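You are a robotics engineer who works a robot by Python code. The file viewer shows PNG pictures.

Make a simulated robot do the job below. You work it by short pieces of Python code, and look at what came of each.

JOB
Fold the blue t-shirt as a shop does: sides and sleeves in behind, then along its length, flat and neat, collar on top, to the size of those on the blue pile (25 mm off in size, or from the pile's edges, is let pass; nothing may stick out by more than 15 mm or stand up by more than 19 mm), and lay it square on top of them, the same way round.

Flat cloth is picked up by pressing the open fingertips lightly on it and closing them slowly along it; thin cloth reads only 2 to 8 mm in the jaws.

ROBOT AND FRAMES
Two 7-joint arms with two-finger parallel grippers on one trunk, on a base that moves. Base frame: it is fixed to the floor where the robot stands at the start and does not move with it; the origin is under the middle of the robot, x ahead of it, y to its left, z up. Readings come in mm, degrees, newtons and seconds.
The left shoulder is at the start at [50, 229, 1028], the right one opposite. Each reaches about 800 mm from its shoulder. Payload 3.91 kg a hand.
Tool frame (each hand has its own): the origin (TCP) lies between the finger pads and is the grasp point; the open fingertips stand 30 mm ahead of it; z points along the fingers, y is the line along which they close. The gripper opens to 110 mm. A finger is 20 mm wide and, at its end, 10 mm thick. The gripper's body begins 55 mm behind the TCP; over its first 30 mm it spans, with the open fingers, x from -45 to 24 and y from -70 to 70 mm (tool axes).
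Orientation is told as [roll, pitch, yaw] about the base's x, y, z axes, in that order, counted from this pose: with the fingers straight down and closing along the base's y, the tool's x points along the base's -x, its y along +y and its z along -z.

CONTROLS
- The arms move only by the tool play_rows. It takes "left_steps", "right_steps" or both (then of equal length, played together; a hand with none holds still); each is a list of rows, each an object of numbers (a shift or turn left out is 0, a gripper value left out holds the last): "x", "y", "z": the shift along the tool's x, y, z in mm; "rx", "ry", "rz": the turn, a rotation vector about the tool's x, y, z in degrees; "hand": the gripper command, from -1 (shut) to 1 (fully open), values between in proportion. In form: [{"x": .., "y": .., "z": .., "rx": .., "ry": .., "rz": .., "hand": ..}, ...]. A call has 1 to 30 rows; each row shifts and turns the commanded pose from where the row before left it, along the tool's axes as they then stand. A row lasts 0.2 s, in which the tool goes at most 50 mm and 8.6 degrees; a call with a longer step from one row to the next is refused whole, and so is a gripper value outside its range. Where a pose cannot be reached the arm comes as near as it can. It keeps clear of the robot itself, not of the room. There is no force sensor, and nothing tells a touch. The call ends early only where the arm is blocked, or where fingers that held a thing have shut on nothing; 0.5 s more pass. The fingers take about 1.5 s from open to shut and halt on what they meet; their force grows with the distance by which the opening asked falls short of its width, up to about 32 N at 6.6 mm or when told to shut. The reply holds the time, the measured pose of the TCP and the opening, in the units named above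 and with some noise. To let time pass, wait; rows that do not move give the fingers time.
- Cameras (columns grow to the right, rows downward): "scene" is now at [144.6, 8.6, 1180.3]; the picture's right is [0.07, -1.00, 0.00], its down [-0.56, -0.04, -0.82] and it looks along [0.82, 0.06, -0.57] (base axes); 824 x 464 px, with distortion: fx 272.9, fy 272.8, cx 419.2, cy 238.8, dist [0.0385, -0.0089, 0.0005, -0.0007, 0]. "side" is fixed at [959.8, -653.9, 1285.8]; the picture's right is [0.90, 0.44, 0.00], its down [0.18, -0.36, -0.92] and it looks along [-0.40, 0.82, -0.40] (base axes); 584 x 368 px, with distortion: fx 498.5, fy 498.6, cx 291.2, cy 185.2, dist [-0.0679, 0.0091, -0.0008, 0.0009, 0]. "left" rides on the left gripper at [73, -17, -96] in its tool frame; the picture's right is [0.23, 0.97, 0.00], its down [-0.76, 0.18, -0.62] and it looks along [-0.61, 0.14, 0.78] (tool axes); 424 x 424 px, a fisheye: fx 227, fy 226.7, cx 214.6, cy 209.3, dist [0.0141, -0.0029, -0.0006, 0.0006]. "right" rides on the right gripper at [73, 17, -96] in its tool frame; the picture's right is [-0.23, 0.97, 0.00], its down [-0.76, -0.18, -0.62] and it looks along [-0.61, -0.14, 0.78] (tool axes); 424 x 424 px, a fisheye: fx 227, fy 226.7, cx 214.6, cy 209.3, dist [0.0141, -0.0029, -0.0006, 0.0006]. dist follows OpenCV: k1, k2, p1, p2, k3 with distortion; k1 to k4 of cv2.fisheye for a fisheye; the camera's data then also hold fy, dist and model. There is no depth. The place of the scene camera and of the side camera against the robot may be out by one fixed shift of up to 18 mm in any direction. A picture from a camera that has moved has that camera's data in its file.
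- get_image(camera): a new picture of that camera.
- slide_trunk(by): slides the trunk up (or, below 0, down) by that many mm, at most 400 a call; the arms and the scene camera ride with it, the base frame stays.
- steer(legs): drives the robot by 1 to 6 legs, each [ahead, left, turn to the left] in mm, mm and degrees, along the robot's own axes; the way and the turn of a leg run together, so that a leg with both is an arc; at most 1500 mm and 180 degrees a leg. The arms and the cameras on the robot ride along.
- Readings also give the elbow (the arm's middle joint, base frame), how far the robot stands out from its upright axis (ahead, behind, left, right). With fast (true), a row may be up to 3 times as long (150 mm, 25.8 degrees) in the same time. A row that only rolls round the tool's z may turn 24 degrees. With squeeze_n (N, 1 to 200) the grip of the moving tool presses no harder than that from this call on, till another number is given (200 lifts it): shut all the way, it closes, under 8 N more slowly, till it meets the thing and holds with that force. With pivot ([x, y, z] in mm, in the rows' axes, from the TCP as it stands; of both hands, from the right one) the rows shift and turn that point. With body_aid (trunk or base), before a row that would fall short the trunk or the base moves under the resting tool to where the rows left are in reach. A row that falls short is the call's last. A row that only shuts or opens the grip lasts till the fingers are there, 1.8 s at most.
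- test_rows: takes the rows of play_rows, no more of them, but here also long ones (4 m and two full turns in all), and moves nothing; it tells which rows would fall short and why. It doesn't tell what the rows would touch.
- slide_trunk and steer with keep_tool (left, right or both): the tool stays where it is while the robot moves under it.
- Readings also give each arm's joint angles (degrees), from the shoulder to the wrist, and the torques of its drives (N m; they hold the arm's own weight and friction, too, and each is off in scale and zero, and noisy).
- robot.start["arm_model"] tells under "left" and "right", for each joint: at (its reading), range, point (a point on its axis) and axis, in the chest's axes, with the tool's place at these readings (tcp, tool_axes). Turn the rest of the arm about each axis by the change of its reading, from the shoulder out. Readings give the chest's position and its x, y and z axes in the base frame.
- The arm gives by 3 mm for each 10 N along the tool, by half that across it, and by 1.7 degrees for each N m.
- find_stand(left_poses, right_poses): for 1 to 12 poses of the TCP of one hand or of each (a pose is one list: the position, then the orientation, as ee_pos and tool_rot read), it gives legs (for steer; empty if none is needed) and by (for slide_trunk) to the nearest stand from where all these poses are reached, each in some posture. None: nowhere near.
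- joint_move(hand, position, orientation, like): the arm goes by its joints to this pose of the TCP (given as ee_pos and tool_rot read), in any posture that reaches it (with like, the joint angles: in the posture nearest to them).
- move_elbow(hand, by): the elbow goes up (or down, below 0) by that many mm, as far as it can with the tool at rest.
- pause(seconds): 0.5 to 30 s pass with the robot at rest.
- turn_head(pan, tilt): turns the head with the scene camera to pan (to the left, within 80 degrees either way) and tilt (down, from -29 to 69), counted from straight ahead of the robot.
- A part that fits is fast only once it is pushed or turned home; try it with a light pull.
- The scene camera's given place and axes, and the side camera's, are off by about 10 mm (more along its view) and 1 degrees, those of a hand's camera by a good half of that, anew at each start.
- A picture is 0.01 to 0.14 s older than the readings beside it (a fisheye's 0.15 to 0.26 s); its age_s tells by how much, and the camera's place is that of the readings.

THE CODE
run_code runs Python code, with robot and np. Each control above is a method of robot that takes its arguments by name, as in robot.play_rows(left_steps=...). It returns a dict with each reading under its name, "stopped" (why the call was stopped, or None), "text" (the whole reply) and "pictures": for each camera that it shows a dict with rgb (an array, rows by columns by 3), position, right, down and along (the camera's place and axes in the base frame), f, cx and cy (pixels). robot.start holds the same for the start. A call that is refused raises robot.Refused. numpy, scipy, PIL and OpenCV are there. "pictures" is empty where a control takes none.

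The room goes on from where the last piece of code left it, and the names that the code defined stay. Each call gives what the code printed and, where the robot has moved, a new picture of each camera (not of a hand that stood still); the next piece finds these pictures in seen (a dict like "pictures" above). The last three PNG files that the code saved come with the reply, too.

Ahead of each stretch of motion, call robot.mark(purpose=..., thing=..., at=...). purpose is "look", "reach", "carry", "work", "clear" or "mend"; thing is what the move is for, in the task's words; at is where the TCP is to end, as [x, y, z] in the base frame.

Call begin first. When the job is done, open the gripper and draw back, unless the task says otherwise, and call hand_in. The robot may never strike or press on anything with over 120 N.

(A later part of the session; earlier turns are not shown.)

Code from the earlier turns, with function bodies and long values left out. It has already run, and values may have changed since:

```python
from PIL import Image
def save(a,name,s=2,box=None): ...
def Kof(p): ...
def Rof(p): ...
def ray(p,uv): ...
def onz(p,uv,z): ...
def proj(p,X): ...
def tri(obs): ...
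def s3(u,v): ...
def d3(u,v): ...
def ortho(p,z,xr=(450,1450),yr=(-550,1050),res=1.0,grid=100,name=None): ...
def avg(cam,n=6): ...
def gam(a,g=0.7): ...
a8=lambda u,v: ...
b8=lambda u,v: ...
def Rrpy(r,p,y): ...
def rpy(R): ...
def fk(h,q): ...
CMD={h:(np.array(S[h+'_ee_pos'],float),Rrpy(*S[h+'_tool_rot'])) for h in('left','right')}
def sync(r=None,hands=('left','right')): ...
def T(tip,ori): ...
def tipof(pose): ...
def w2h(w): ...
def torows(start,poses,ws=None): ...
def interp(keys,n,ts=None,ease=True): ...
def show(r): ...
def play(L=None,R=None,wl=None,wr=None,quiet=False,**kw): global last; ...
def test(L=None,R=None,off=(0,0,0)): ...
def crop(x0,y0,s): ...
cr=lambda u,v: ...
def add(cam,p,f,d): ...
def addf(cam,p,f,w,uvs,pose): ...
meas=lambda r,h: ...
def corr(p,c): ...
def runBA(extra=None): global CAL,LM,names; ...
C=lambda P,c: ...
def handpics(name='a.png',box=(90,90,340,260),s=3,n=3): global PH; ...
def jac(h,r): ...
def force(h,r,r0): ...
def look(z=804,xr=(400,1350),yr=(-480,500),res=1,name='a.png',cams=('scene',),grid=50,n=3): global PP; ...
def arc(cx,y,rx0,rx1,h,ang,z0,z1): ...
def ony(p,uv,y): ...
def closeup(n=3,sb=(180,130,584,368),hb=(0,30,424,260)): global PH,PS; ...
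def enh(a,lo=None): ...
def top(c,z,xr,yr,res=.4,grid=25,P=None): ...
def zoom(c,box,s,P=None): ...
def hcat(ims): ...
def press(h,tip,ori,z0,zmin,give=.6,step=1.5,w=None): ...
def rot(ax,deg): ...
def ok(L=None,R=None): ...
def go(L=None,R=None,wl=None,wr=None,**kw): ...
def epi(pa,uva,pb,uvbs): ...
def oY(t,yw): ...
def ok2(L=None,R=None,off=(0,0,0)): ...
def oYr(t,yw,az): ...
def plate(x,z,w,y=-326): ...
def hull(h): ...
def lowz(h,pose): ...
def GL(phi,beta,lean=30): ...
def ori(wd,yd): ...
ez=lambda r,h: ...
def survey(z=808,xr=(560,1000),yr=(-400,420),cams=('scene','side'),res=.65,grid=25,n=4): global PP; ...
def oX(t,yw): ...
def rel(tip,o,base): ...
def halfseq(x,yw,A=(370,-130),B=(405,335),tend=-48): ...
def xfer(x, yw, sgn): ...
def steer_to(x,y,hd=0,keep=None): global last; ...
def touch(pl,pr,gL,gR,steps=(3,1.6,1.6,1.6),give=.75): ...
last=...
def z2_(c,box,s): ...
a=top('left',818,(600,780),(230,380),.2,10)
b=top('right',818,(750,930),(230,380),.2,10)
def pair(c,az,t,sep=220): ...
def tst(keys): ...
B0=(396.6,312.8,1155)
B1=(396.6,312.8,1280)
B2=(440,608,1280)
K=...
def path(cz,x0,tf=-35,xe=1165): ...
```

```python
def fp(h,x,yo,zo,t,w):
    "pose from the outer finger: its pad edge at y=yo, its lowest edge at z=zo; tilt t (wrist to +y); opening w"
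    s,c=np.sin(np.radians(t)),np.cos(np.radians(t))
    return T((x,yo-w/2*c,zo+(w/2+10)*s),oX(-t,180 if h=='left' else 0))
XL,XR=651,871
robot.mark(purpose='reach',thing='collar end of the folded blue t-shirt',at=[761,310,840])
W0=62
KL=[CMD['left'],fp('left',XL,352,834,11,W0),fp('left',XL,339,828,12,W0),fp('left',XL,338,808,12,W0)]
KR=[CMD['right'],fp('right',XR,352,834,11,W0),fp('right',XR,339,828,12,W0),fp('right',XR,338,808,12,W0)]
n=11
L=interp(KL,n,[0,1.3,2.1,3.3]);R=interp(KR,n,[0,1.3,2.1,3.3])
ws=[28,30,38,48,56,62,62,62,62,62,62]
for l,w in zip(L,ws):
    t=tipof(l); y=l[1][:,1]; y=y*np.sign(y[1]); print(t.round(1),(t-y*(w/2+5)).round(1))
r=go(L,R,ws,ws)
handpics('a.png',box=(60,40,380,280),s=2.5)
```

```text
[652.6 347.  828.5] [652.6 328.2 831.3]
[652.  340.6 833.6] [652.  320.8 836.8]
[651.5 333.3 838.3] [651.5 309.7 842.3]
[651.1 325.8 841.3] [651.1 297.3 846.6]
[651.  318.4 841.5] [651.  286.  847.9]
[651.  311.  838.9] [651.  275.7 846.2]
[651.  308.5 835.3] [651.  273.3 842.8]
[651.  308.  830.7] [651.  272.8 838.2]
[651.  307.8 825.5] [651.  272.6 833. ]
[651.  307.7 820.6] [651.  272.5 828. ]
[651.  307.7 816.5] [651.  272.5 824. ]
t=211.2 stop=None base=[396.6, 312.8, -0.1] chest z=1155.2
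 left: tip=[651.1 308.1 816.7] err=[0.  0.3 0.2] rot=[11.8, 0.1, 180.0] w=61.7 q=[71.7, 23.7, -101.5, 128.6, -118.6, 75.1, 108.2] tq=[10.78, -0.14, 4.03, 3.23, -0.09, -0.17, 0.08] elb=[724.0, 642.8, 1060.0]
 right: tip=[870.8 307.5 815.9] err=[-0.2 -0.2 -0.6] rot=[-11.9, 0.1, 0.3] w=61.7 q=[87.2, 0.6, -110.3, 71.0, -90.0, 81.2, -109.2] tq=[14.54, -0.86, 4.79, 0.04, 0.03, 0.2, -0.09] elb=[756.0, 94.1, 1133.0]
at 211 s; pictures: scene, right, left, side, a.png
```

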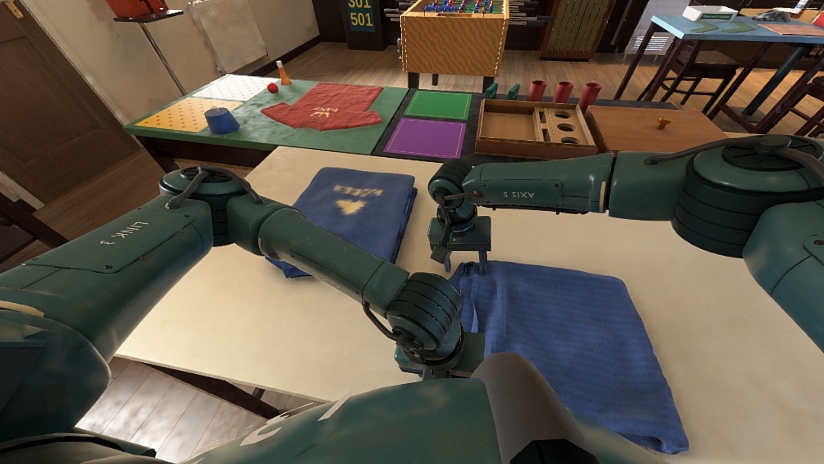

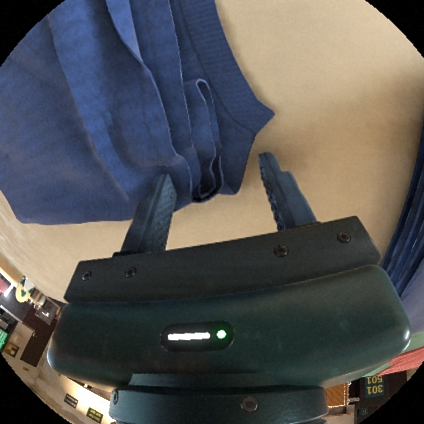

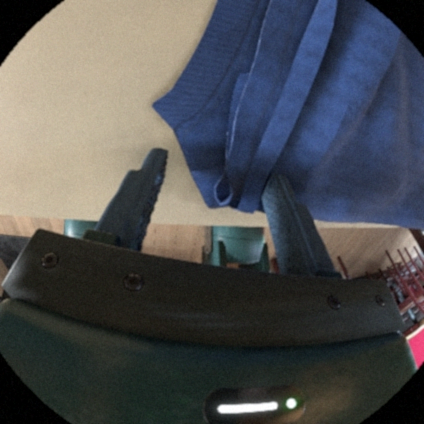

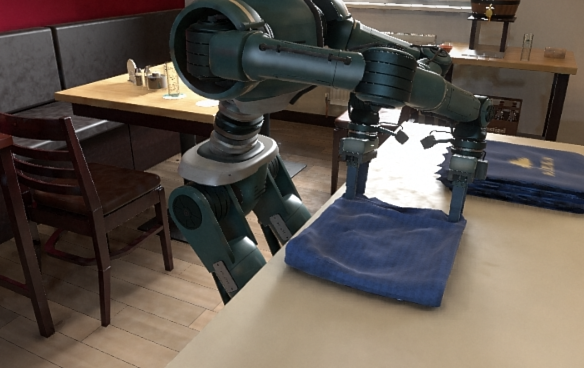

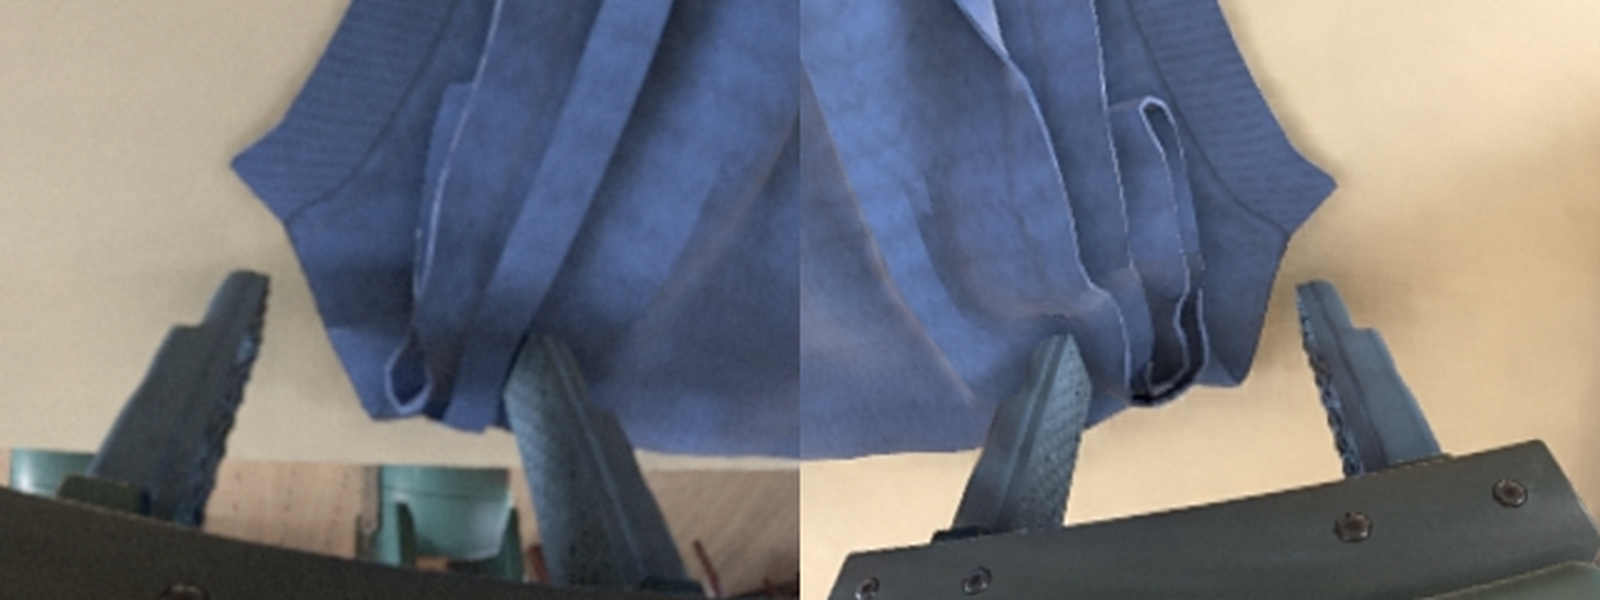

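```python
e0={h:np.mean([ez(robot.get_image(camera='side'),h) for i in range(4)]) for h in('left','right')} if 'left_ee_pos' in robot.get_image(camera='side') else {h:ez(last,h) for h in('left','right')}
print(e0)
def ezm(n=4):
    rs=[robot.get_image(camera='side') for i in range(n)]
    if 'left_ee_pos' not in rs[0]: rs=[last]
    return {h:round(float(np.mean([ez(r,h) for r in rs])-e0[h]),2) for h in('left','right')}
zo={'left':808.,'right':808.}; done={'left':False,'right':False}
for st in (4.5,1.6,1.4,1.4):
    for h in zo:
        if not done[h]: zo[h]-=st
    play([fp('left',XL,338,zo['left'],11,W0)],[fp('right',XR,338,zo['right'],11,W0)],quiet=True)
    e=ezm(); print(zo,e)
    for h in zo: done[h]=done[h] or e[h]>.6
    if all(done.values()): break
show(last)
handpics('a.png',box=(60,40,380,280),s=2.5)
```

```text
{'left': np.float64(0.23119265445780002), 'right': np.float64(-0.5688073455422682)}
{'left': 803.5, 'right': 803.5} {'left': -0.0, 'right': 0.3}
{'left': 801.9, 'right': 801.9} {'left': 0.5, 'right': 0.5}
{'left': 800.5, 'right': 800.5} {'left': 0.2, 'right': 1.9}
{'left': 799.1, 'right': 800.5} {'left': 0.8, 'right': 1.8}
t=214.6 stop=None base=[396.6, 312.8, -0.1] chest z=1156.1
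 left: tip=[650.8 307.4 808. ] err=[-0.1 -0.2  1. ] rot=[11.0, -0.1, -180.0] w=62.0 q=[71.8, 22.7, -103.1, 127.3, -119.1, 74.3, 108.5] tq=[9.75, -0.47, 3.56, 2.76, -0.21, -0.14, 0.1] elb=[725.0, 639.0, 1060.0]
 right: tip=[870.9 307.6 809.6] err=[-0.2  0.   1.2] rot=[-11.0, -0.2, 0.0] w=61.7 q=[86.5, 1.1, -110.5, 71.3, -90.7, 79.7, -108.8] tq=[13.42, -0.59, 4.33, 0.22, 0.06, 0.0, -0.09] elb=[756.0, 92.1, 1129.9]
at 215 s; pictures: scene, right, left, side, a.png
```

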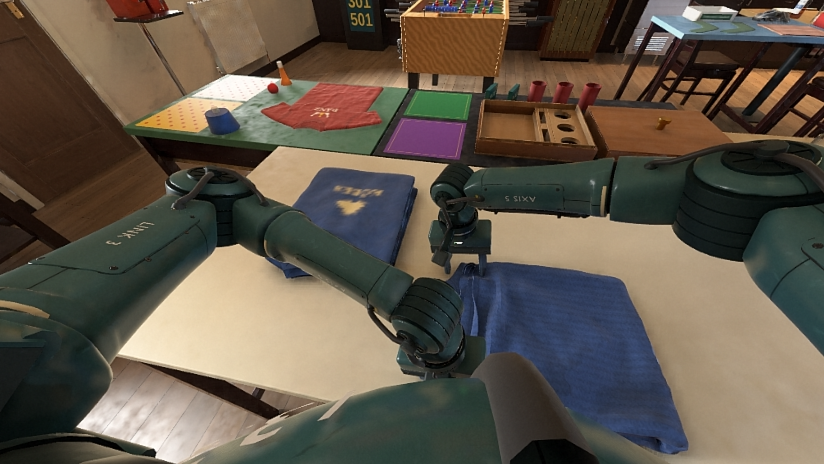

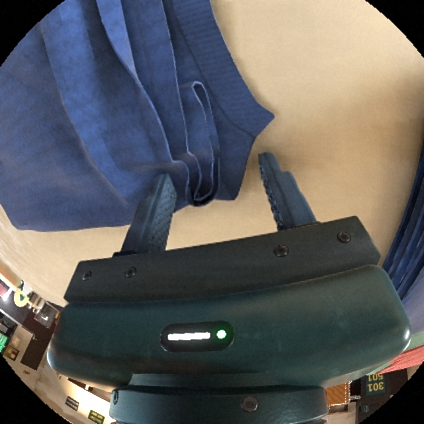

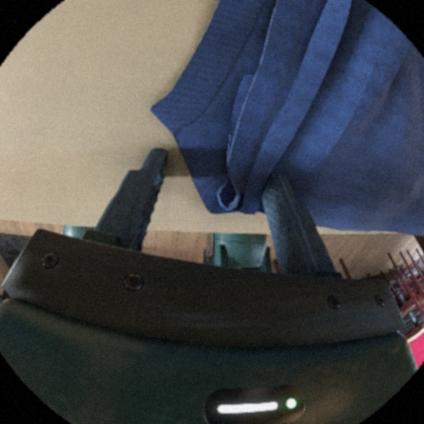

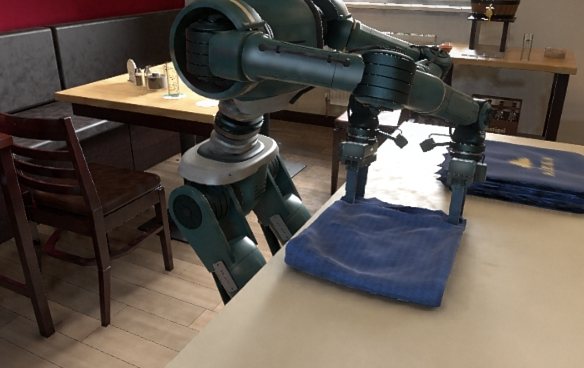

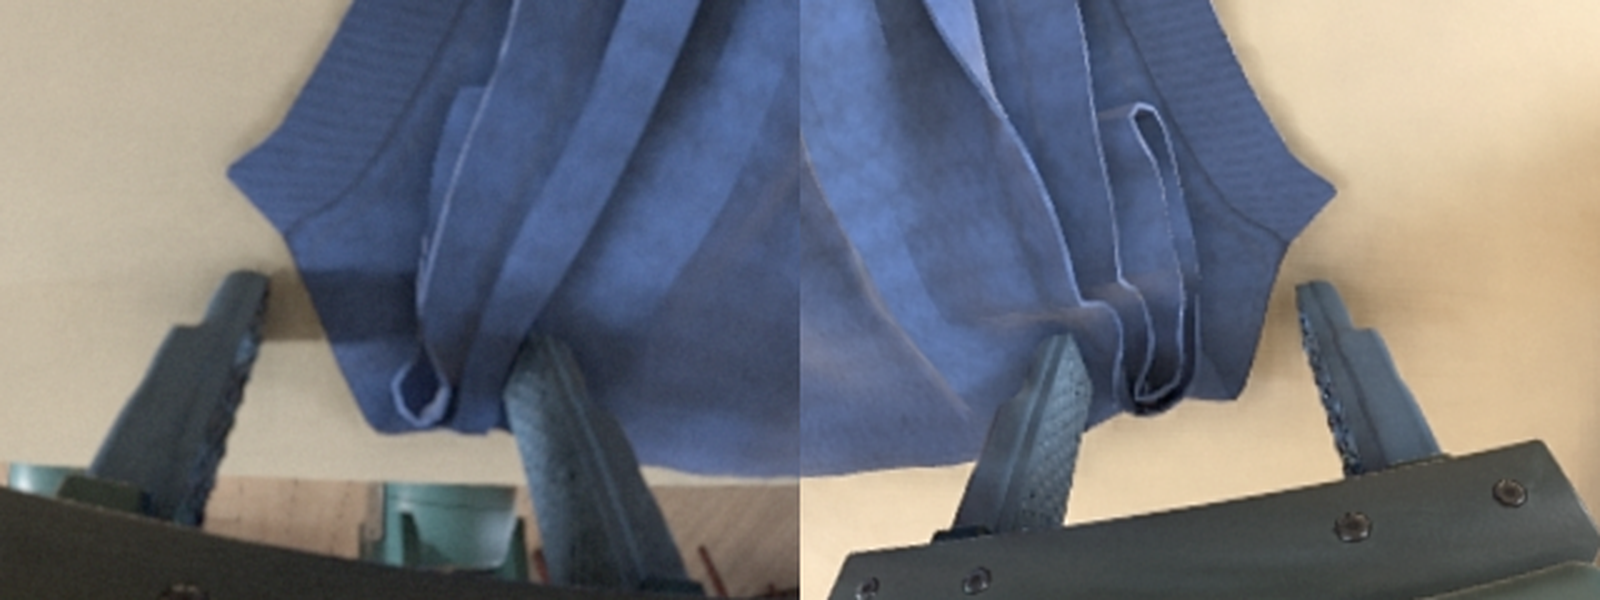

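```python
zo={'left':799.4,'right':801.2}; ZT={'left':800.2,'right':801.8}
tl={'left':11.,'right':11.}; done={'left':False,'right':False}
for st in (3,1.4,1.2,1.2):
    for h in tl:
        if not done[h]: tl[h]-=st
    play([fp('left',XL,338,zo['left'],tl['left'],W0)],[fp('right',XR,338,zo['right'],tl['right'],W0)],quiet=True)
    act={}
    for h in tl:
        m=meas(last,h); t=tipof(m); y=m[1][:,1]*np.sign(m[1][1,1]); act[h]=(round((t+y*41)[2]-ZT[h],1),round((t-y*31)[2]-ZT[h],1))
    print(tl,ezm(),act)
    for h in tl: done[h]=done[h] or act[h][0]>.35
    if all(done.values()): break
show(last)
handpics('a.png',box=(60,40,380,280),s=2.5)
```

```text
{'left': 8.0, 'right': 8.0} {'left': 0.55, 'right': 1.05} {'left': (np.float64(-0.0), np.float64(10.0)), 'right': (np.float64(-0.1), np.float64(9.9))}
{'left': 6.6, 'right': 6.6} {'left': 1.16, 'right': 1.76} {'left': (np.float64(0.4), np.float64(9.0)), 'right': (np.float64(0.4), np.float64(9.0))}
t=216.5 stop=None base=[396.6, 312.8, -0.1] chest z=1156.1
 left: tip=[651.3 307.1 805.5] err=[0.4 0.  1.4] rot=[6.9, -0.1, 179.9] w=62.0 q=[72.4, 19.3, -103.3, 124.9, -116.8, 77.9, 109.2] tq=[10.08, 0.44, 3.25, 2.6, -0.04, 0.09, 0.06] elb=[731.2, 621.0, 1061.1]
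 right: tip=[870.6 307.4 807.1] err=[-0.3  0.3  1.2] rot=[-6.9, 0.1, 0.0] w=61.7 q=[85.9, 4.1, -109.3, 73.8, -90.7, 76.6, -109.4] tq=[13.55, -1.04, 4.21, 0.47, 0.15, 0.02, -0.06] elb=[756.0, 75.1, 1126.9]
at 217 s; pictures: scene, right, left, side, a.png
```

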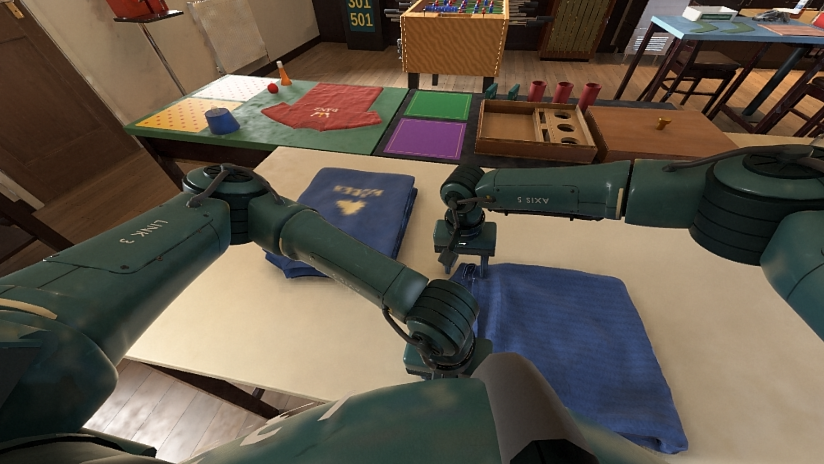

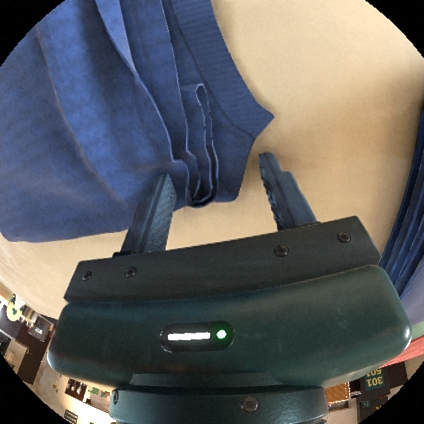

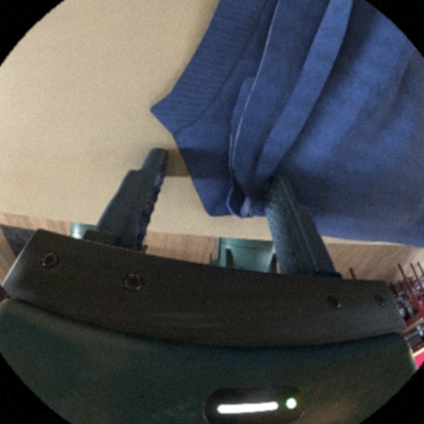

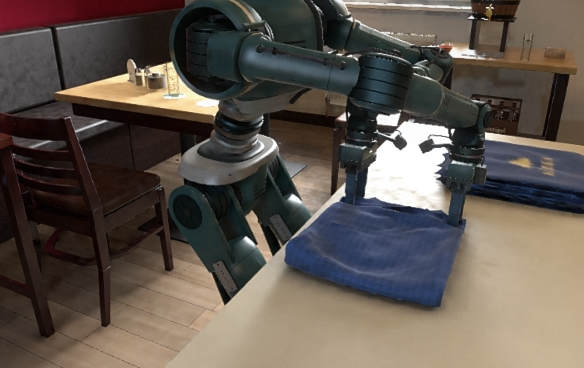

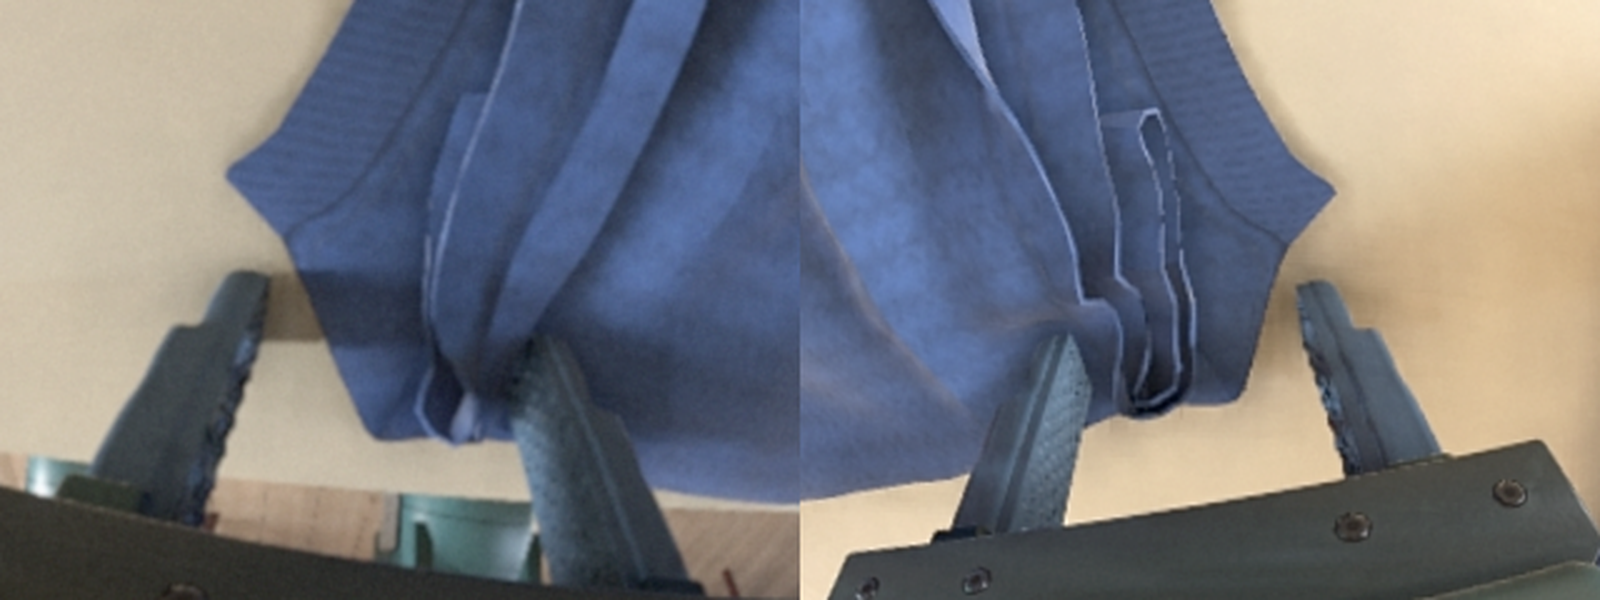

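```python
YI=276.4
def fi(h,w,tmax=15,dz=0):
    t=min(np.degrees(np.arcsin(9.1/(w+10))),tmax); s,c=np.sin(np.radians(t)),np.cos(np.radians(t))
    return T((XL if h=='left' else XR,YI+w/2*c,ZT[h]+8.5+dz-w/2*s),oX(-t,180 if h=='left' else 0))
robot.mark(purpose='reach',thing='collar end of the folded blue t-shirt',at=[761,291,838])
wa=list(np.linspace(62,35,9)[1:])+[35]; wg=[62]+list(np.linspace(62,35,9)[1:])
r=go([fi('left',w) for w in wa],[fi('right',w) for w in wa],wg,wg)
handpics('a.png',box=(60,40,380,280),s=2.5)
```

```text
t=219.0 stop=None base=[396.6, 312.8, -0.1] chest z=1156.1
 left: tip=[651.2 293.5 805.8] err=[0.2 0.1 0.7] rot=[11.9, 0.1, 179.9] w=34.1 q=[70.8, 20.6, -102.6, 125.5, -119.9, 74.1, 108.7] tq=[9.69, 0.62, 3.39, 2.86, -0.01, 0.01, 0.05] elb=[727.0, 628.0, 1054.1]
 right: tip=[870.5 292.8 808.2] err=[-0.4 -0.6  1.4] rot=[-12.0, 0.1, 0.0] w=34.1 q=[86.7, 2.8, -111.0, 72.8, -90.9, 80.1, -109.0] tq=[13.44, -1.08, 4.13, 0.05, 0.04, 0.0, -0.1] elb=[756.0, 81.9, 1131.0]
at 219 s; pictures: scene, right, left, side, a.png
```

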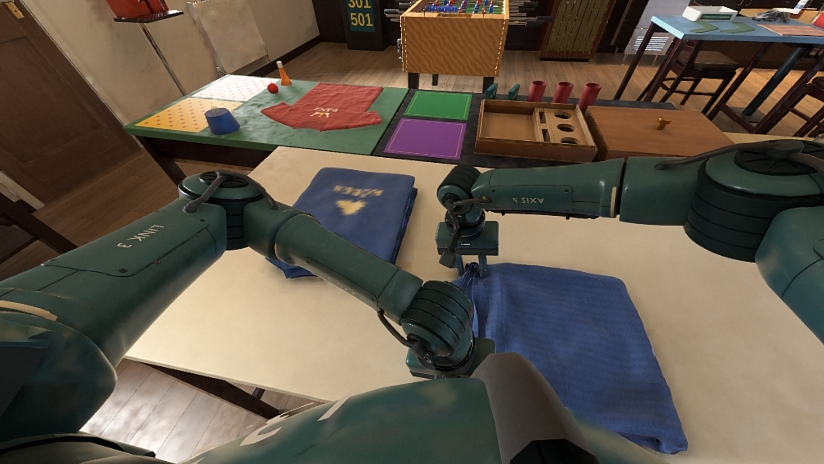

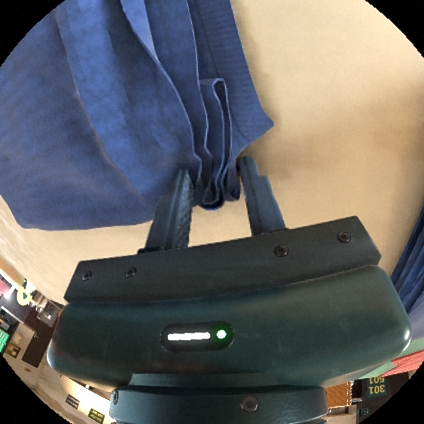

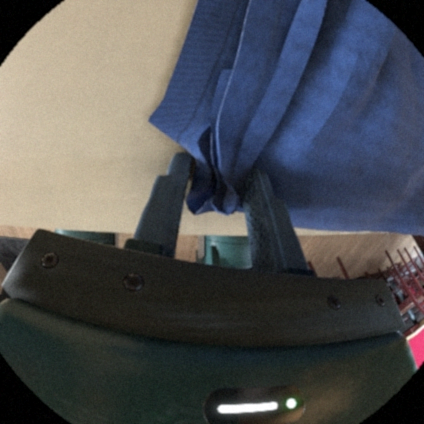

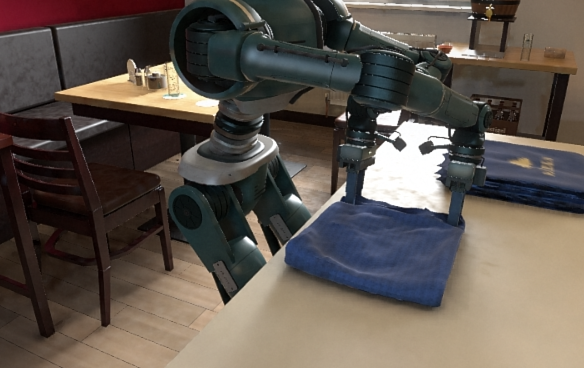

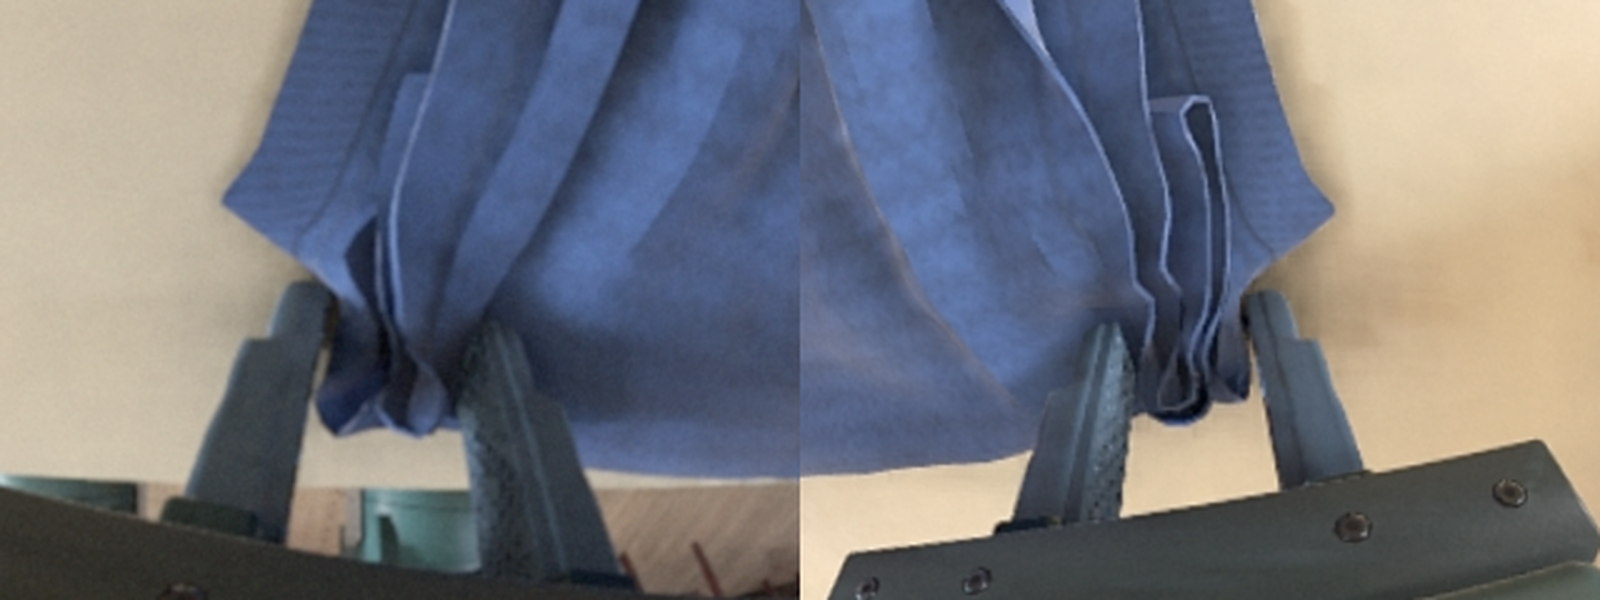

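```python
PP={c:avg(c,6) for c in('left','right')}
Image.fromarray(hcat([z2_('left',(150,110,280,230),7),z2_('right',(160,110,290,230),7)])).save('a.png')
```

```text
at 219 s; pictures: a.png
```

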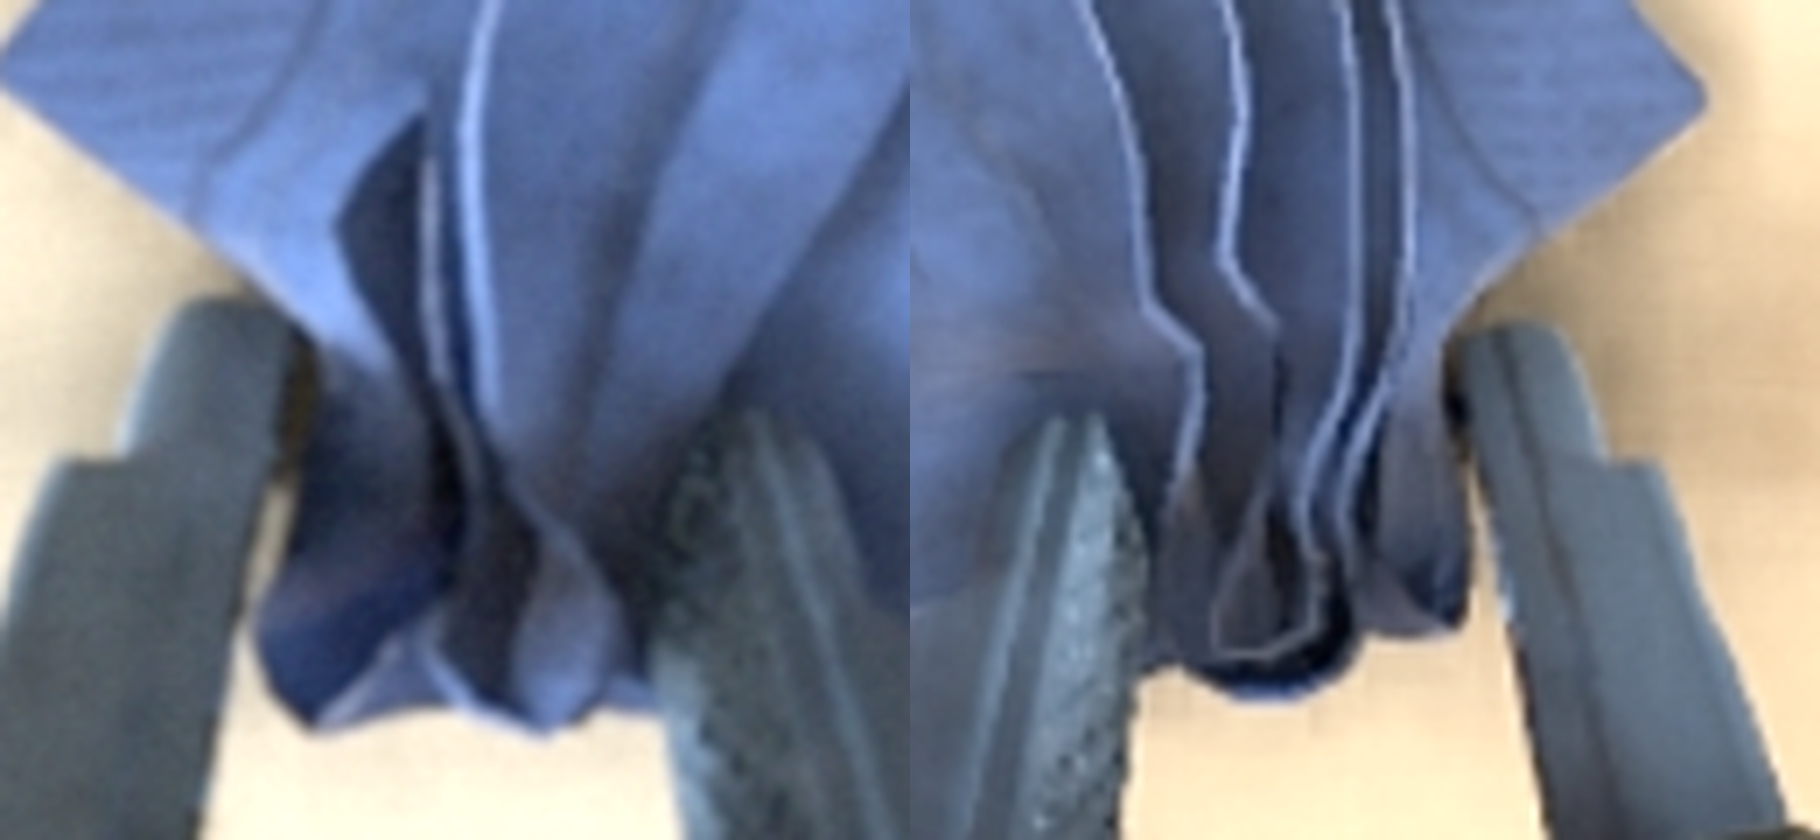

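```python
wa=[31,27,23,19,15,12,11,11,11,11]; wg=[34,31,27,23,19,15,12,6,0,0]
r=go([fi('left',w) for w in wa],[fi('right',w) for w in wa],wg,wg)
handpics('a.png',box=(60,40,380,280),s=2.5)
if min(r['left_gripper_width'],r['right_gripper_width'])>6:
    robot.mark(purpose='carry',thing='folded blue t-shirt',at=[761,280,885])
    l,rr=pair((761,276,852),0,18)
    r=go(interp([CMD['left'],l],6),interp([CMD['right'],rr],6))
    handpics('b.png',box=(0,0,424,300),s=2)
```

```text
t=222.4 stop=None base=[396.6, 312.8, -0.1] chest z=1155.9
 left: tip=[650.5 281.  809.5] err=[-0.4 -0.7  2.2] rot=[15.1, -0.2, 179.8] w=8.4 q=[69.8, 20.8, -101.5, 125.4, -120.8, 71.9, 108.3] tq=[9.27, -0.12, 2.86, 2.35, 0.11, 0.05, 0.09] elb=[725.1, 629.0, 1050.0]
 right: tip=[870.8 281.7 812.7] err=[-0.2  0.2  3.7] rot=[-15.4, 0.0, -0.1] w=10.2 q=[87.4, 2.2, -112.0, 72.5, -90.9, 82.7, -108.8] tq=[11.06, -1.37, 3.24, 0.43, 0.18, -0.62, -0.1] elb=[756.8, 84.9, 1135.1]
t=227.7 stop=None base=[396.6, 312.8, -0.1] chest z=1156.0
 left: tip=[650.9 275.9 852.3] err=[-0.1 -0.2  0.3] rot=[17.9, 0.1, 179.8] w=8.1 q=[73.4, 21.9, -97.1, 129.6, -116.3, 72.9, 109.6] tq=[10.78, -0.56, 4.11, 2.81, -0.11, -0.3, 0.07] elb=[729.8, 634.0, 1069.1]
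 right: tip=[870.6 275.6 852. ] err=[-0.4 -0.4 -0. ] rot=[-18.0, -0.1, -0.1] w=9.6 q=[91.7, 2.7, -110.6, 75.0, -88.6, 87.7, -108.2] tq=[14.34, 0.16, 4.73, -0.46, -0.14, 0.26, -0.16] elb=[757.1, 83.1, 1158.3]
at 232 s; pictures: scene, right, left, side, a.png, b.png
```

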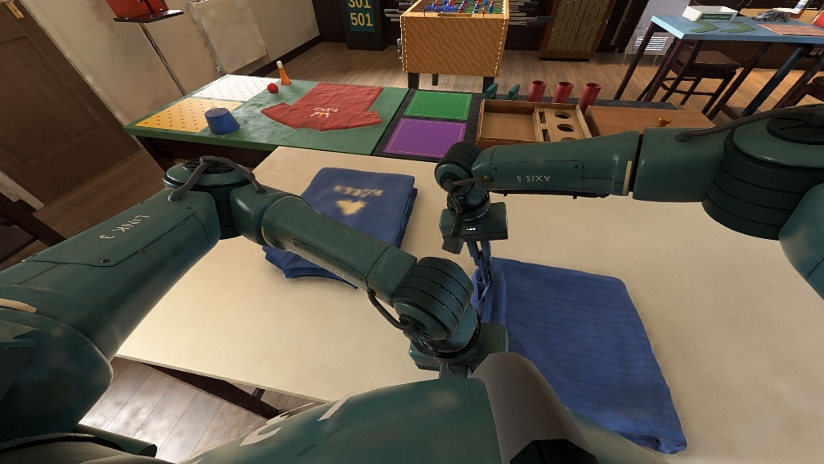

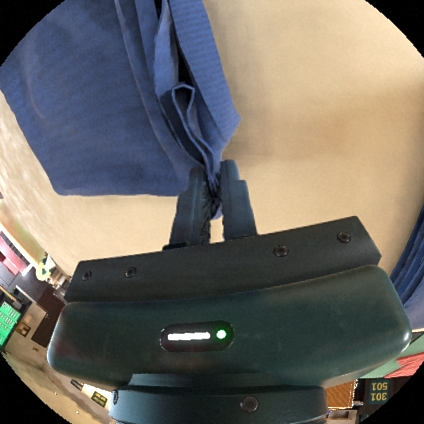

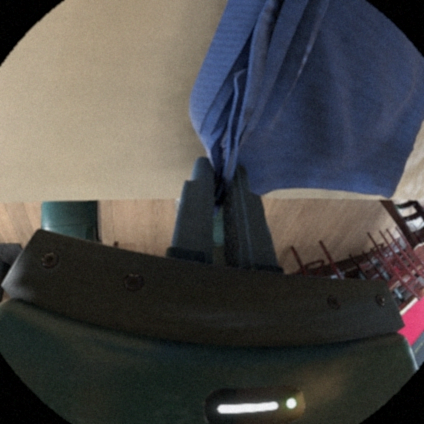

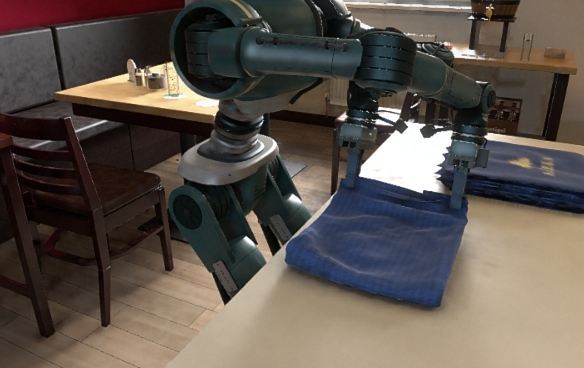

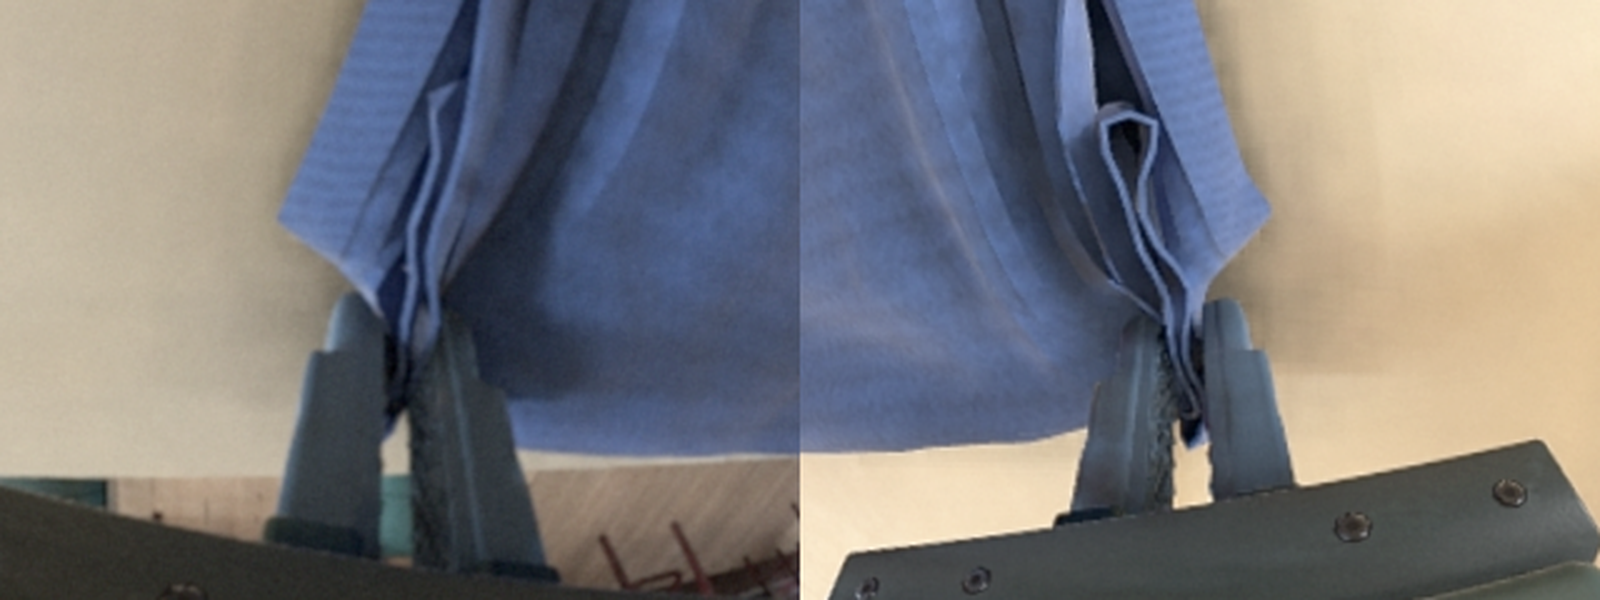

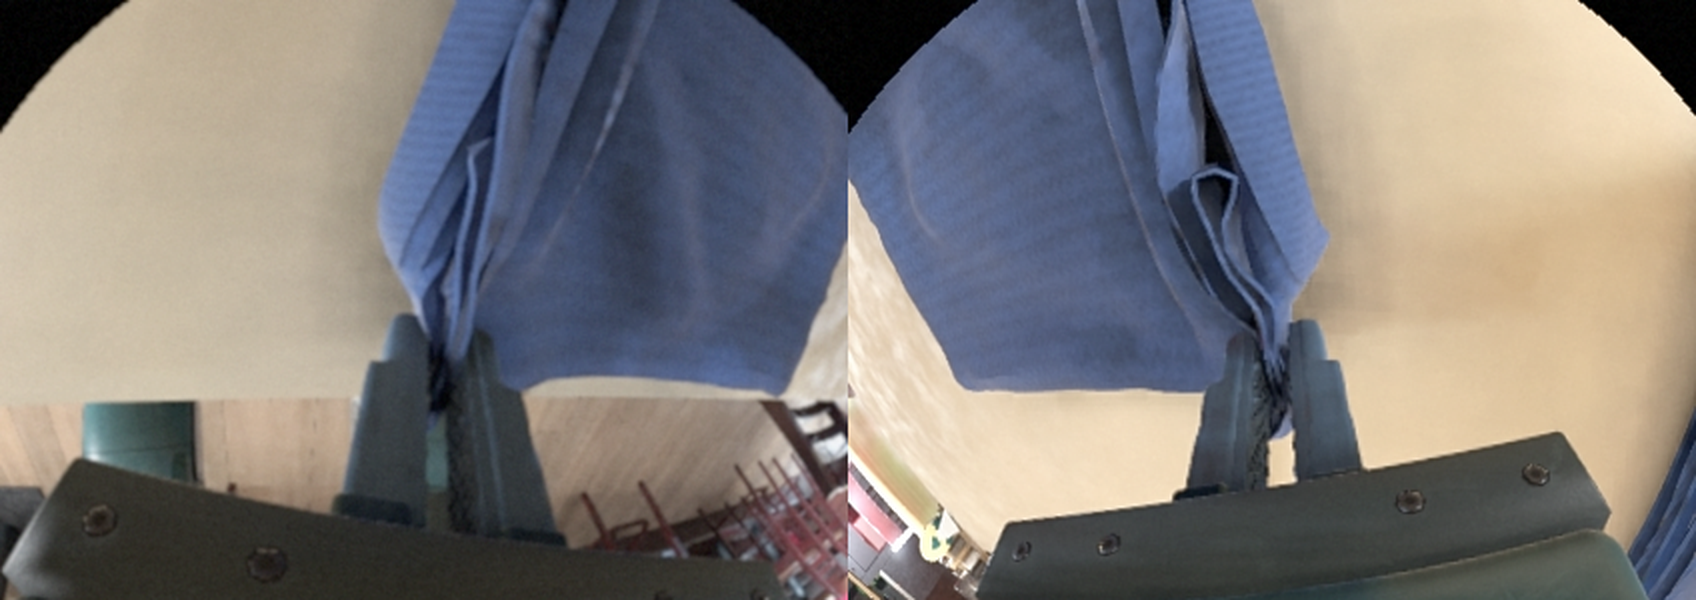

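```python
r=robot.get_image(camera='side')
print(r['text'][:900])
show(last)
PP={c:avg(c,4) for c in('left','right','side','scene')}
Image.fromarray(hcat([z2_('left',(150,0,300,230),5),z2_('right',(130,0,280,230),5)])).save('a.png')
Image.fromarray(z2_('side',(270,140,490,320),6)).save('b.png')
Image.fromarray(z2_('scene',(420,190,620,390),5)).save('c.png')
```

```text
taken
t=227.7 stop=None base=[396.6, 312.8, -0.1] chest z=1156.0
 left: tip=[650.9 275.9 852.3] err=[-0.1 -0.2  0.3] rot=[17.9, 0.1, 179.8] w=8.1 q=[73.4, 21.9, -97.1, 129.6, -116.3, 72.9, 109.6] tq=[10.78, -0.56, 4.11, 2.81, -0.11, -0.3, 0.07] elb=[729.8, 634.0, 1069.1]
 right: tip=[870.6 275.6 852. ] err=[-0.4 -0.4 -0. ] rot=[-18.0, -0.1, -0.1] w=9.6 q=[91.7, 2.7, -110.6, 75.0, -88.6, 87.7, -108.2] tq=[14.34, 0.16, 4.73, -0.46, -0.14, 0.26, -0.16] elb=[757.1, 83.1, 1158.3]
at 246 s; pictures: a.png, b.png, c.png
```

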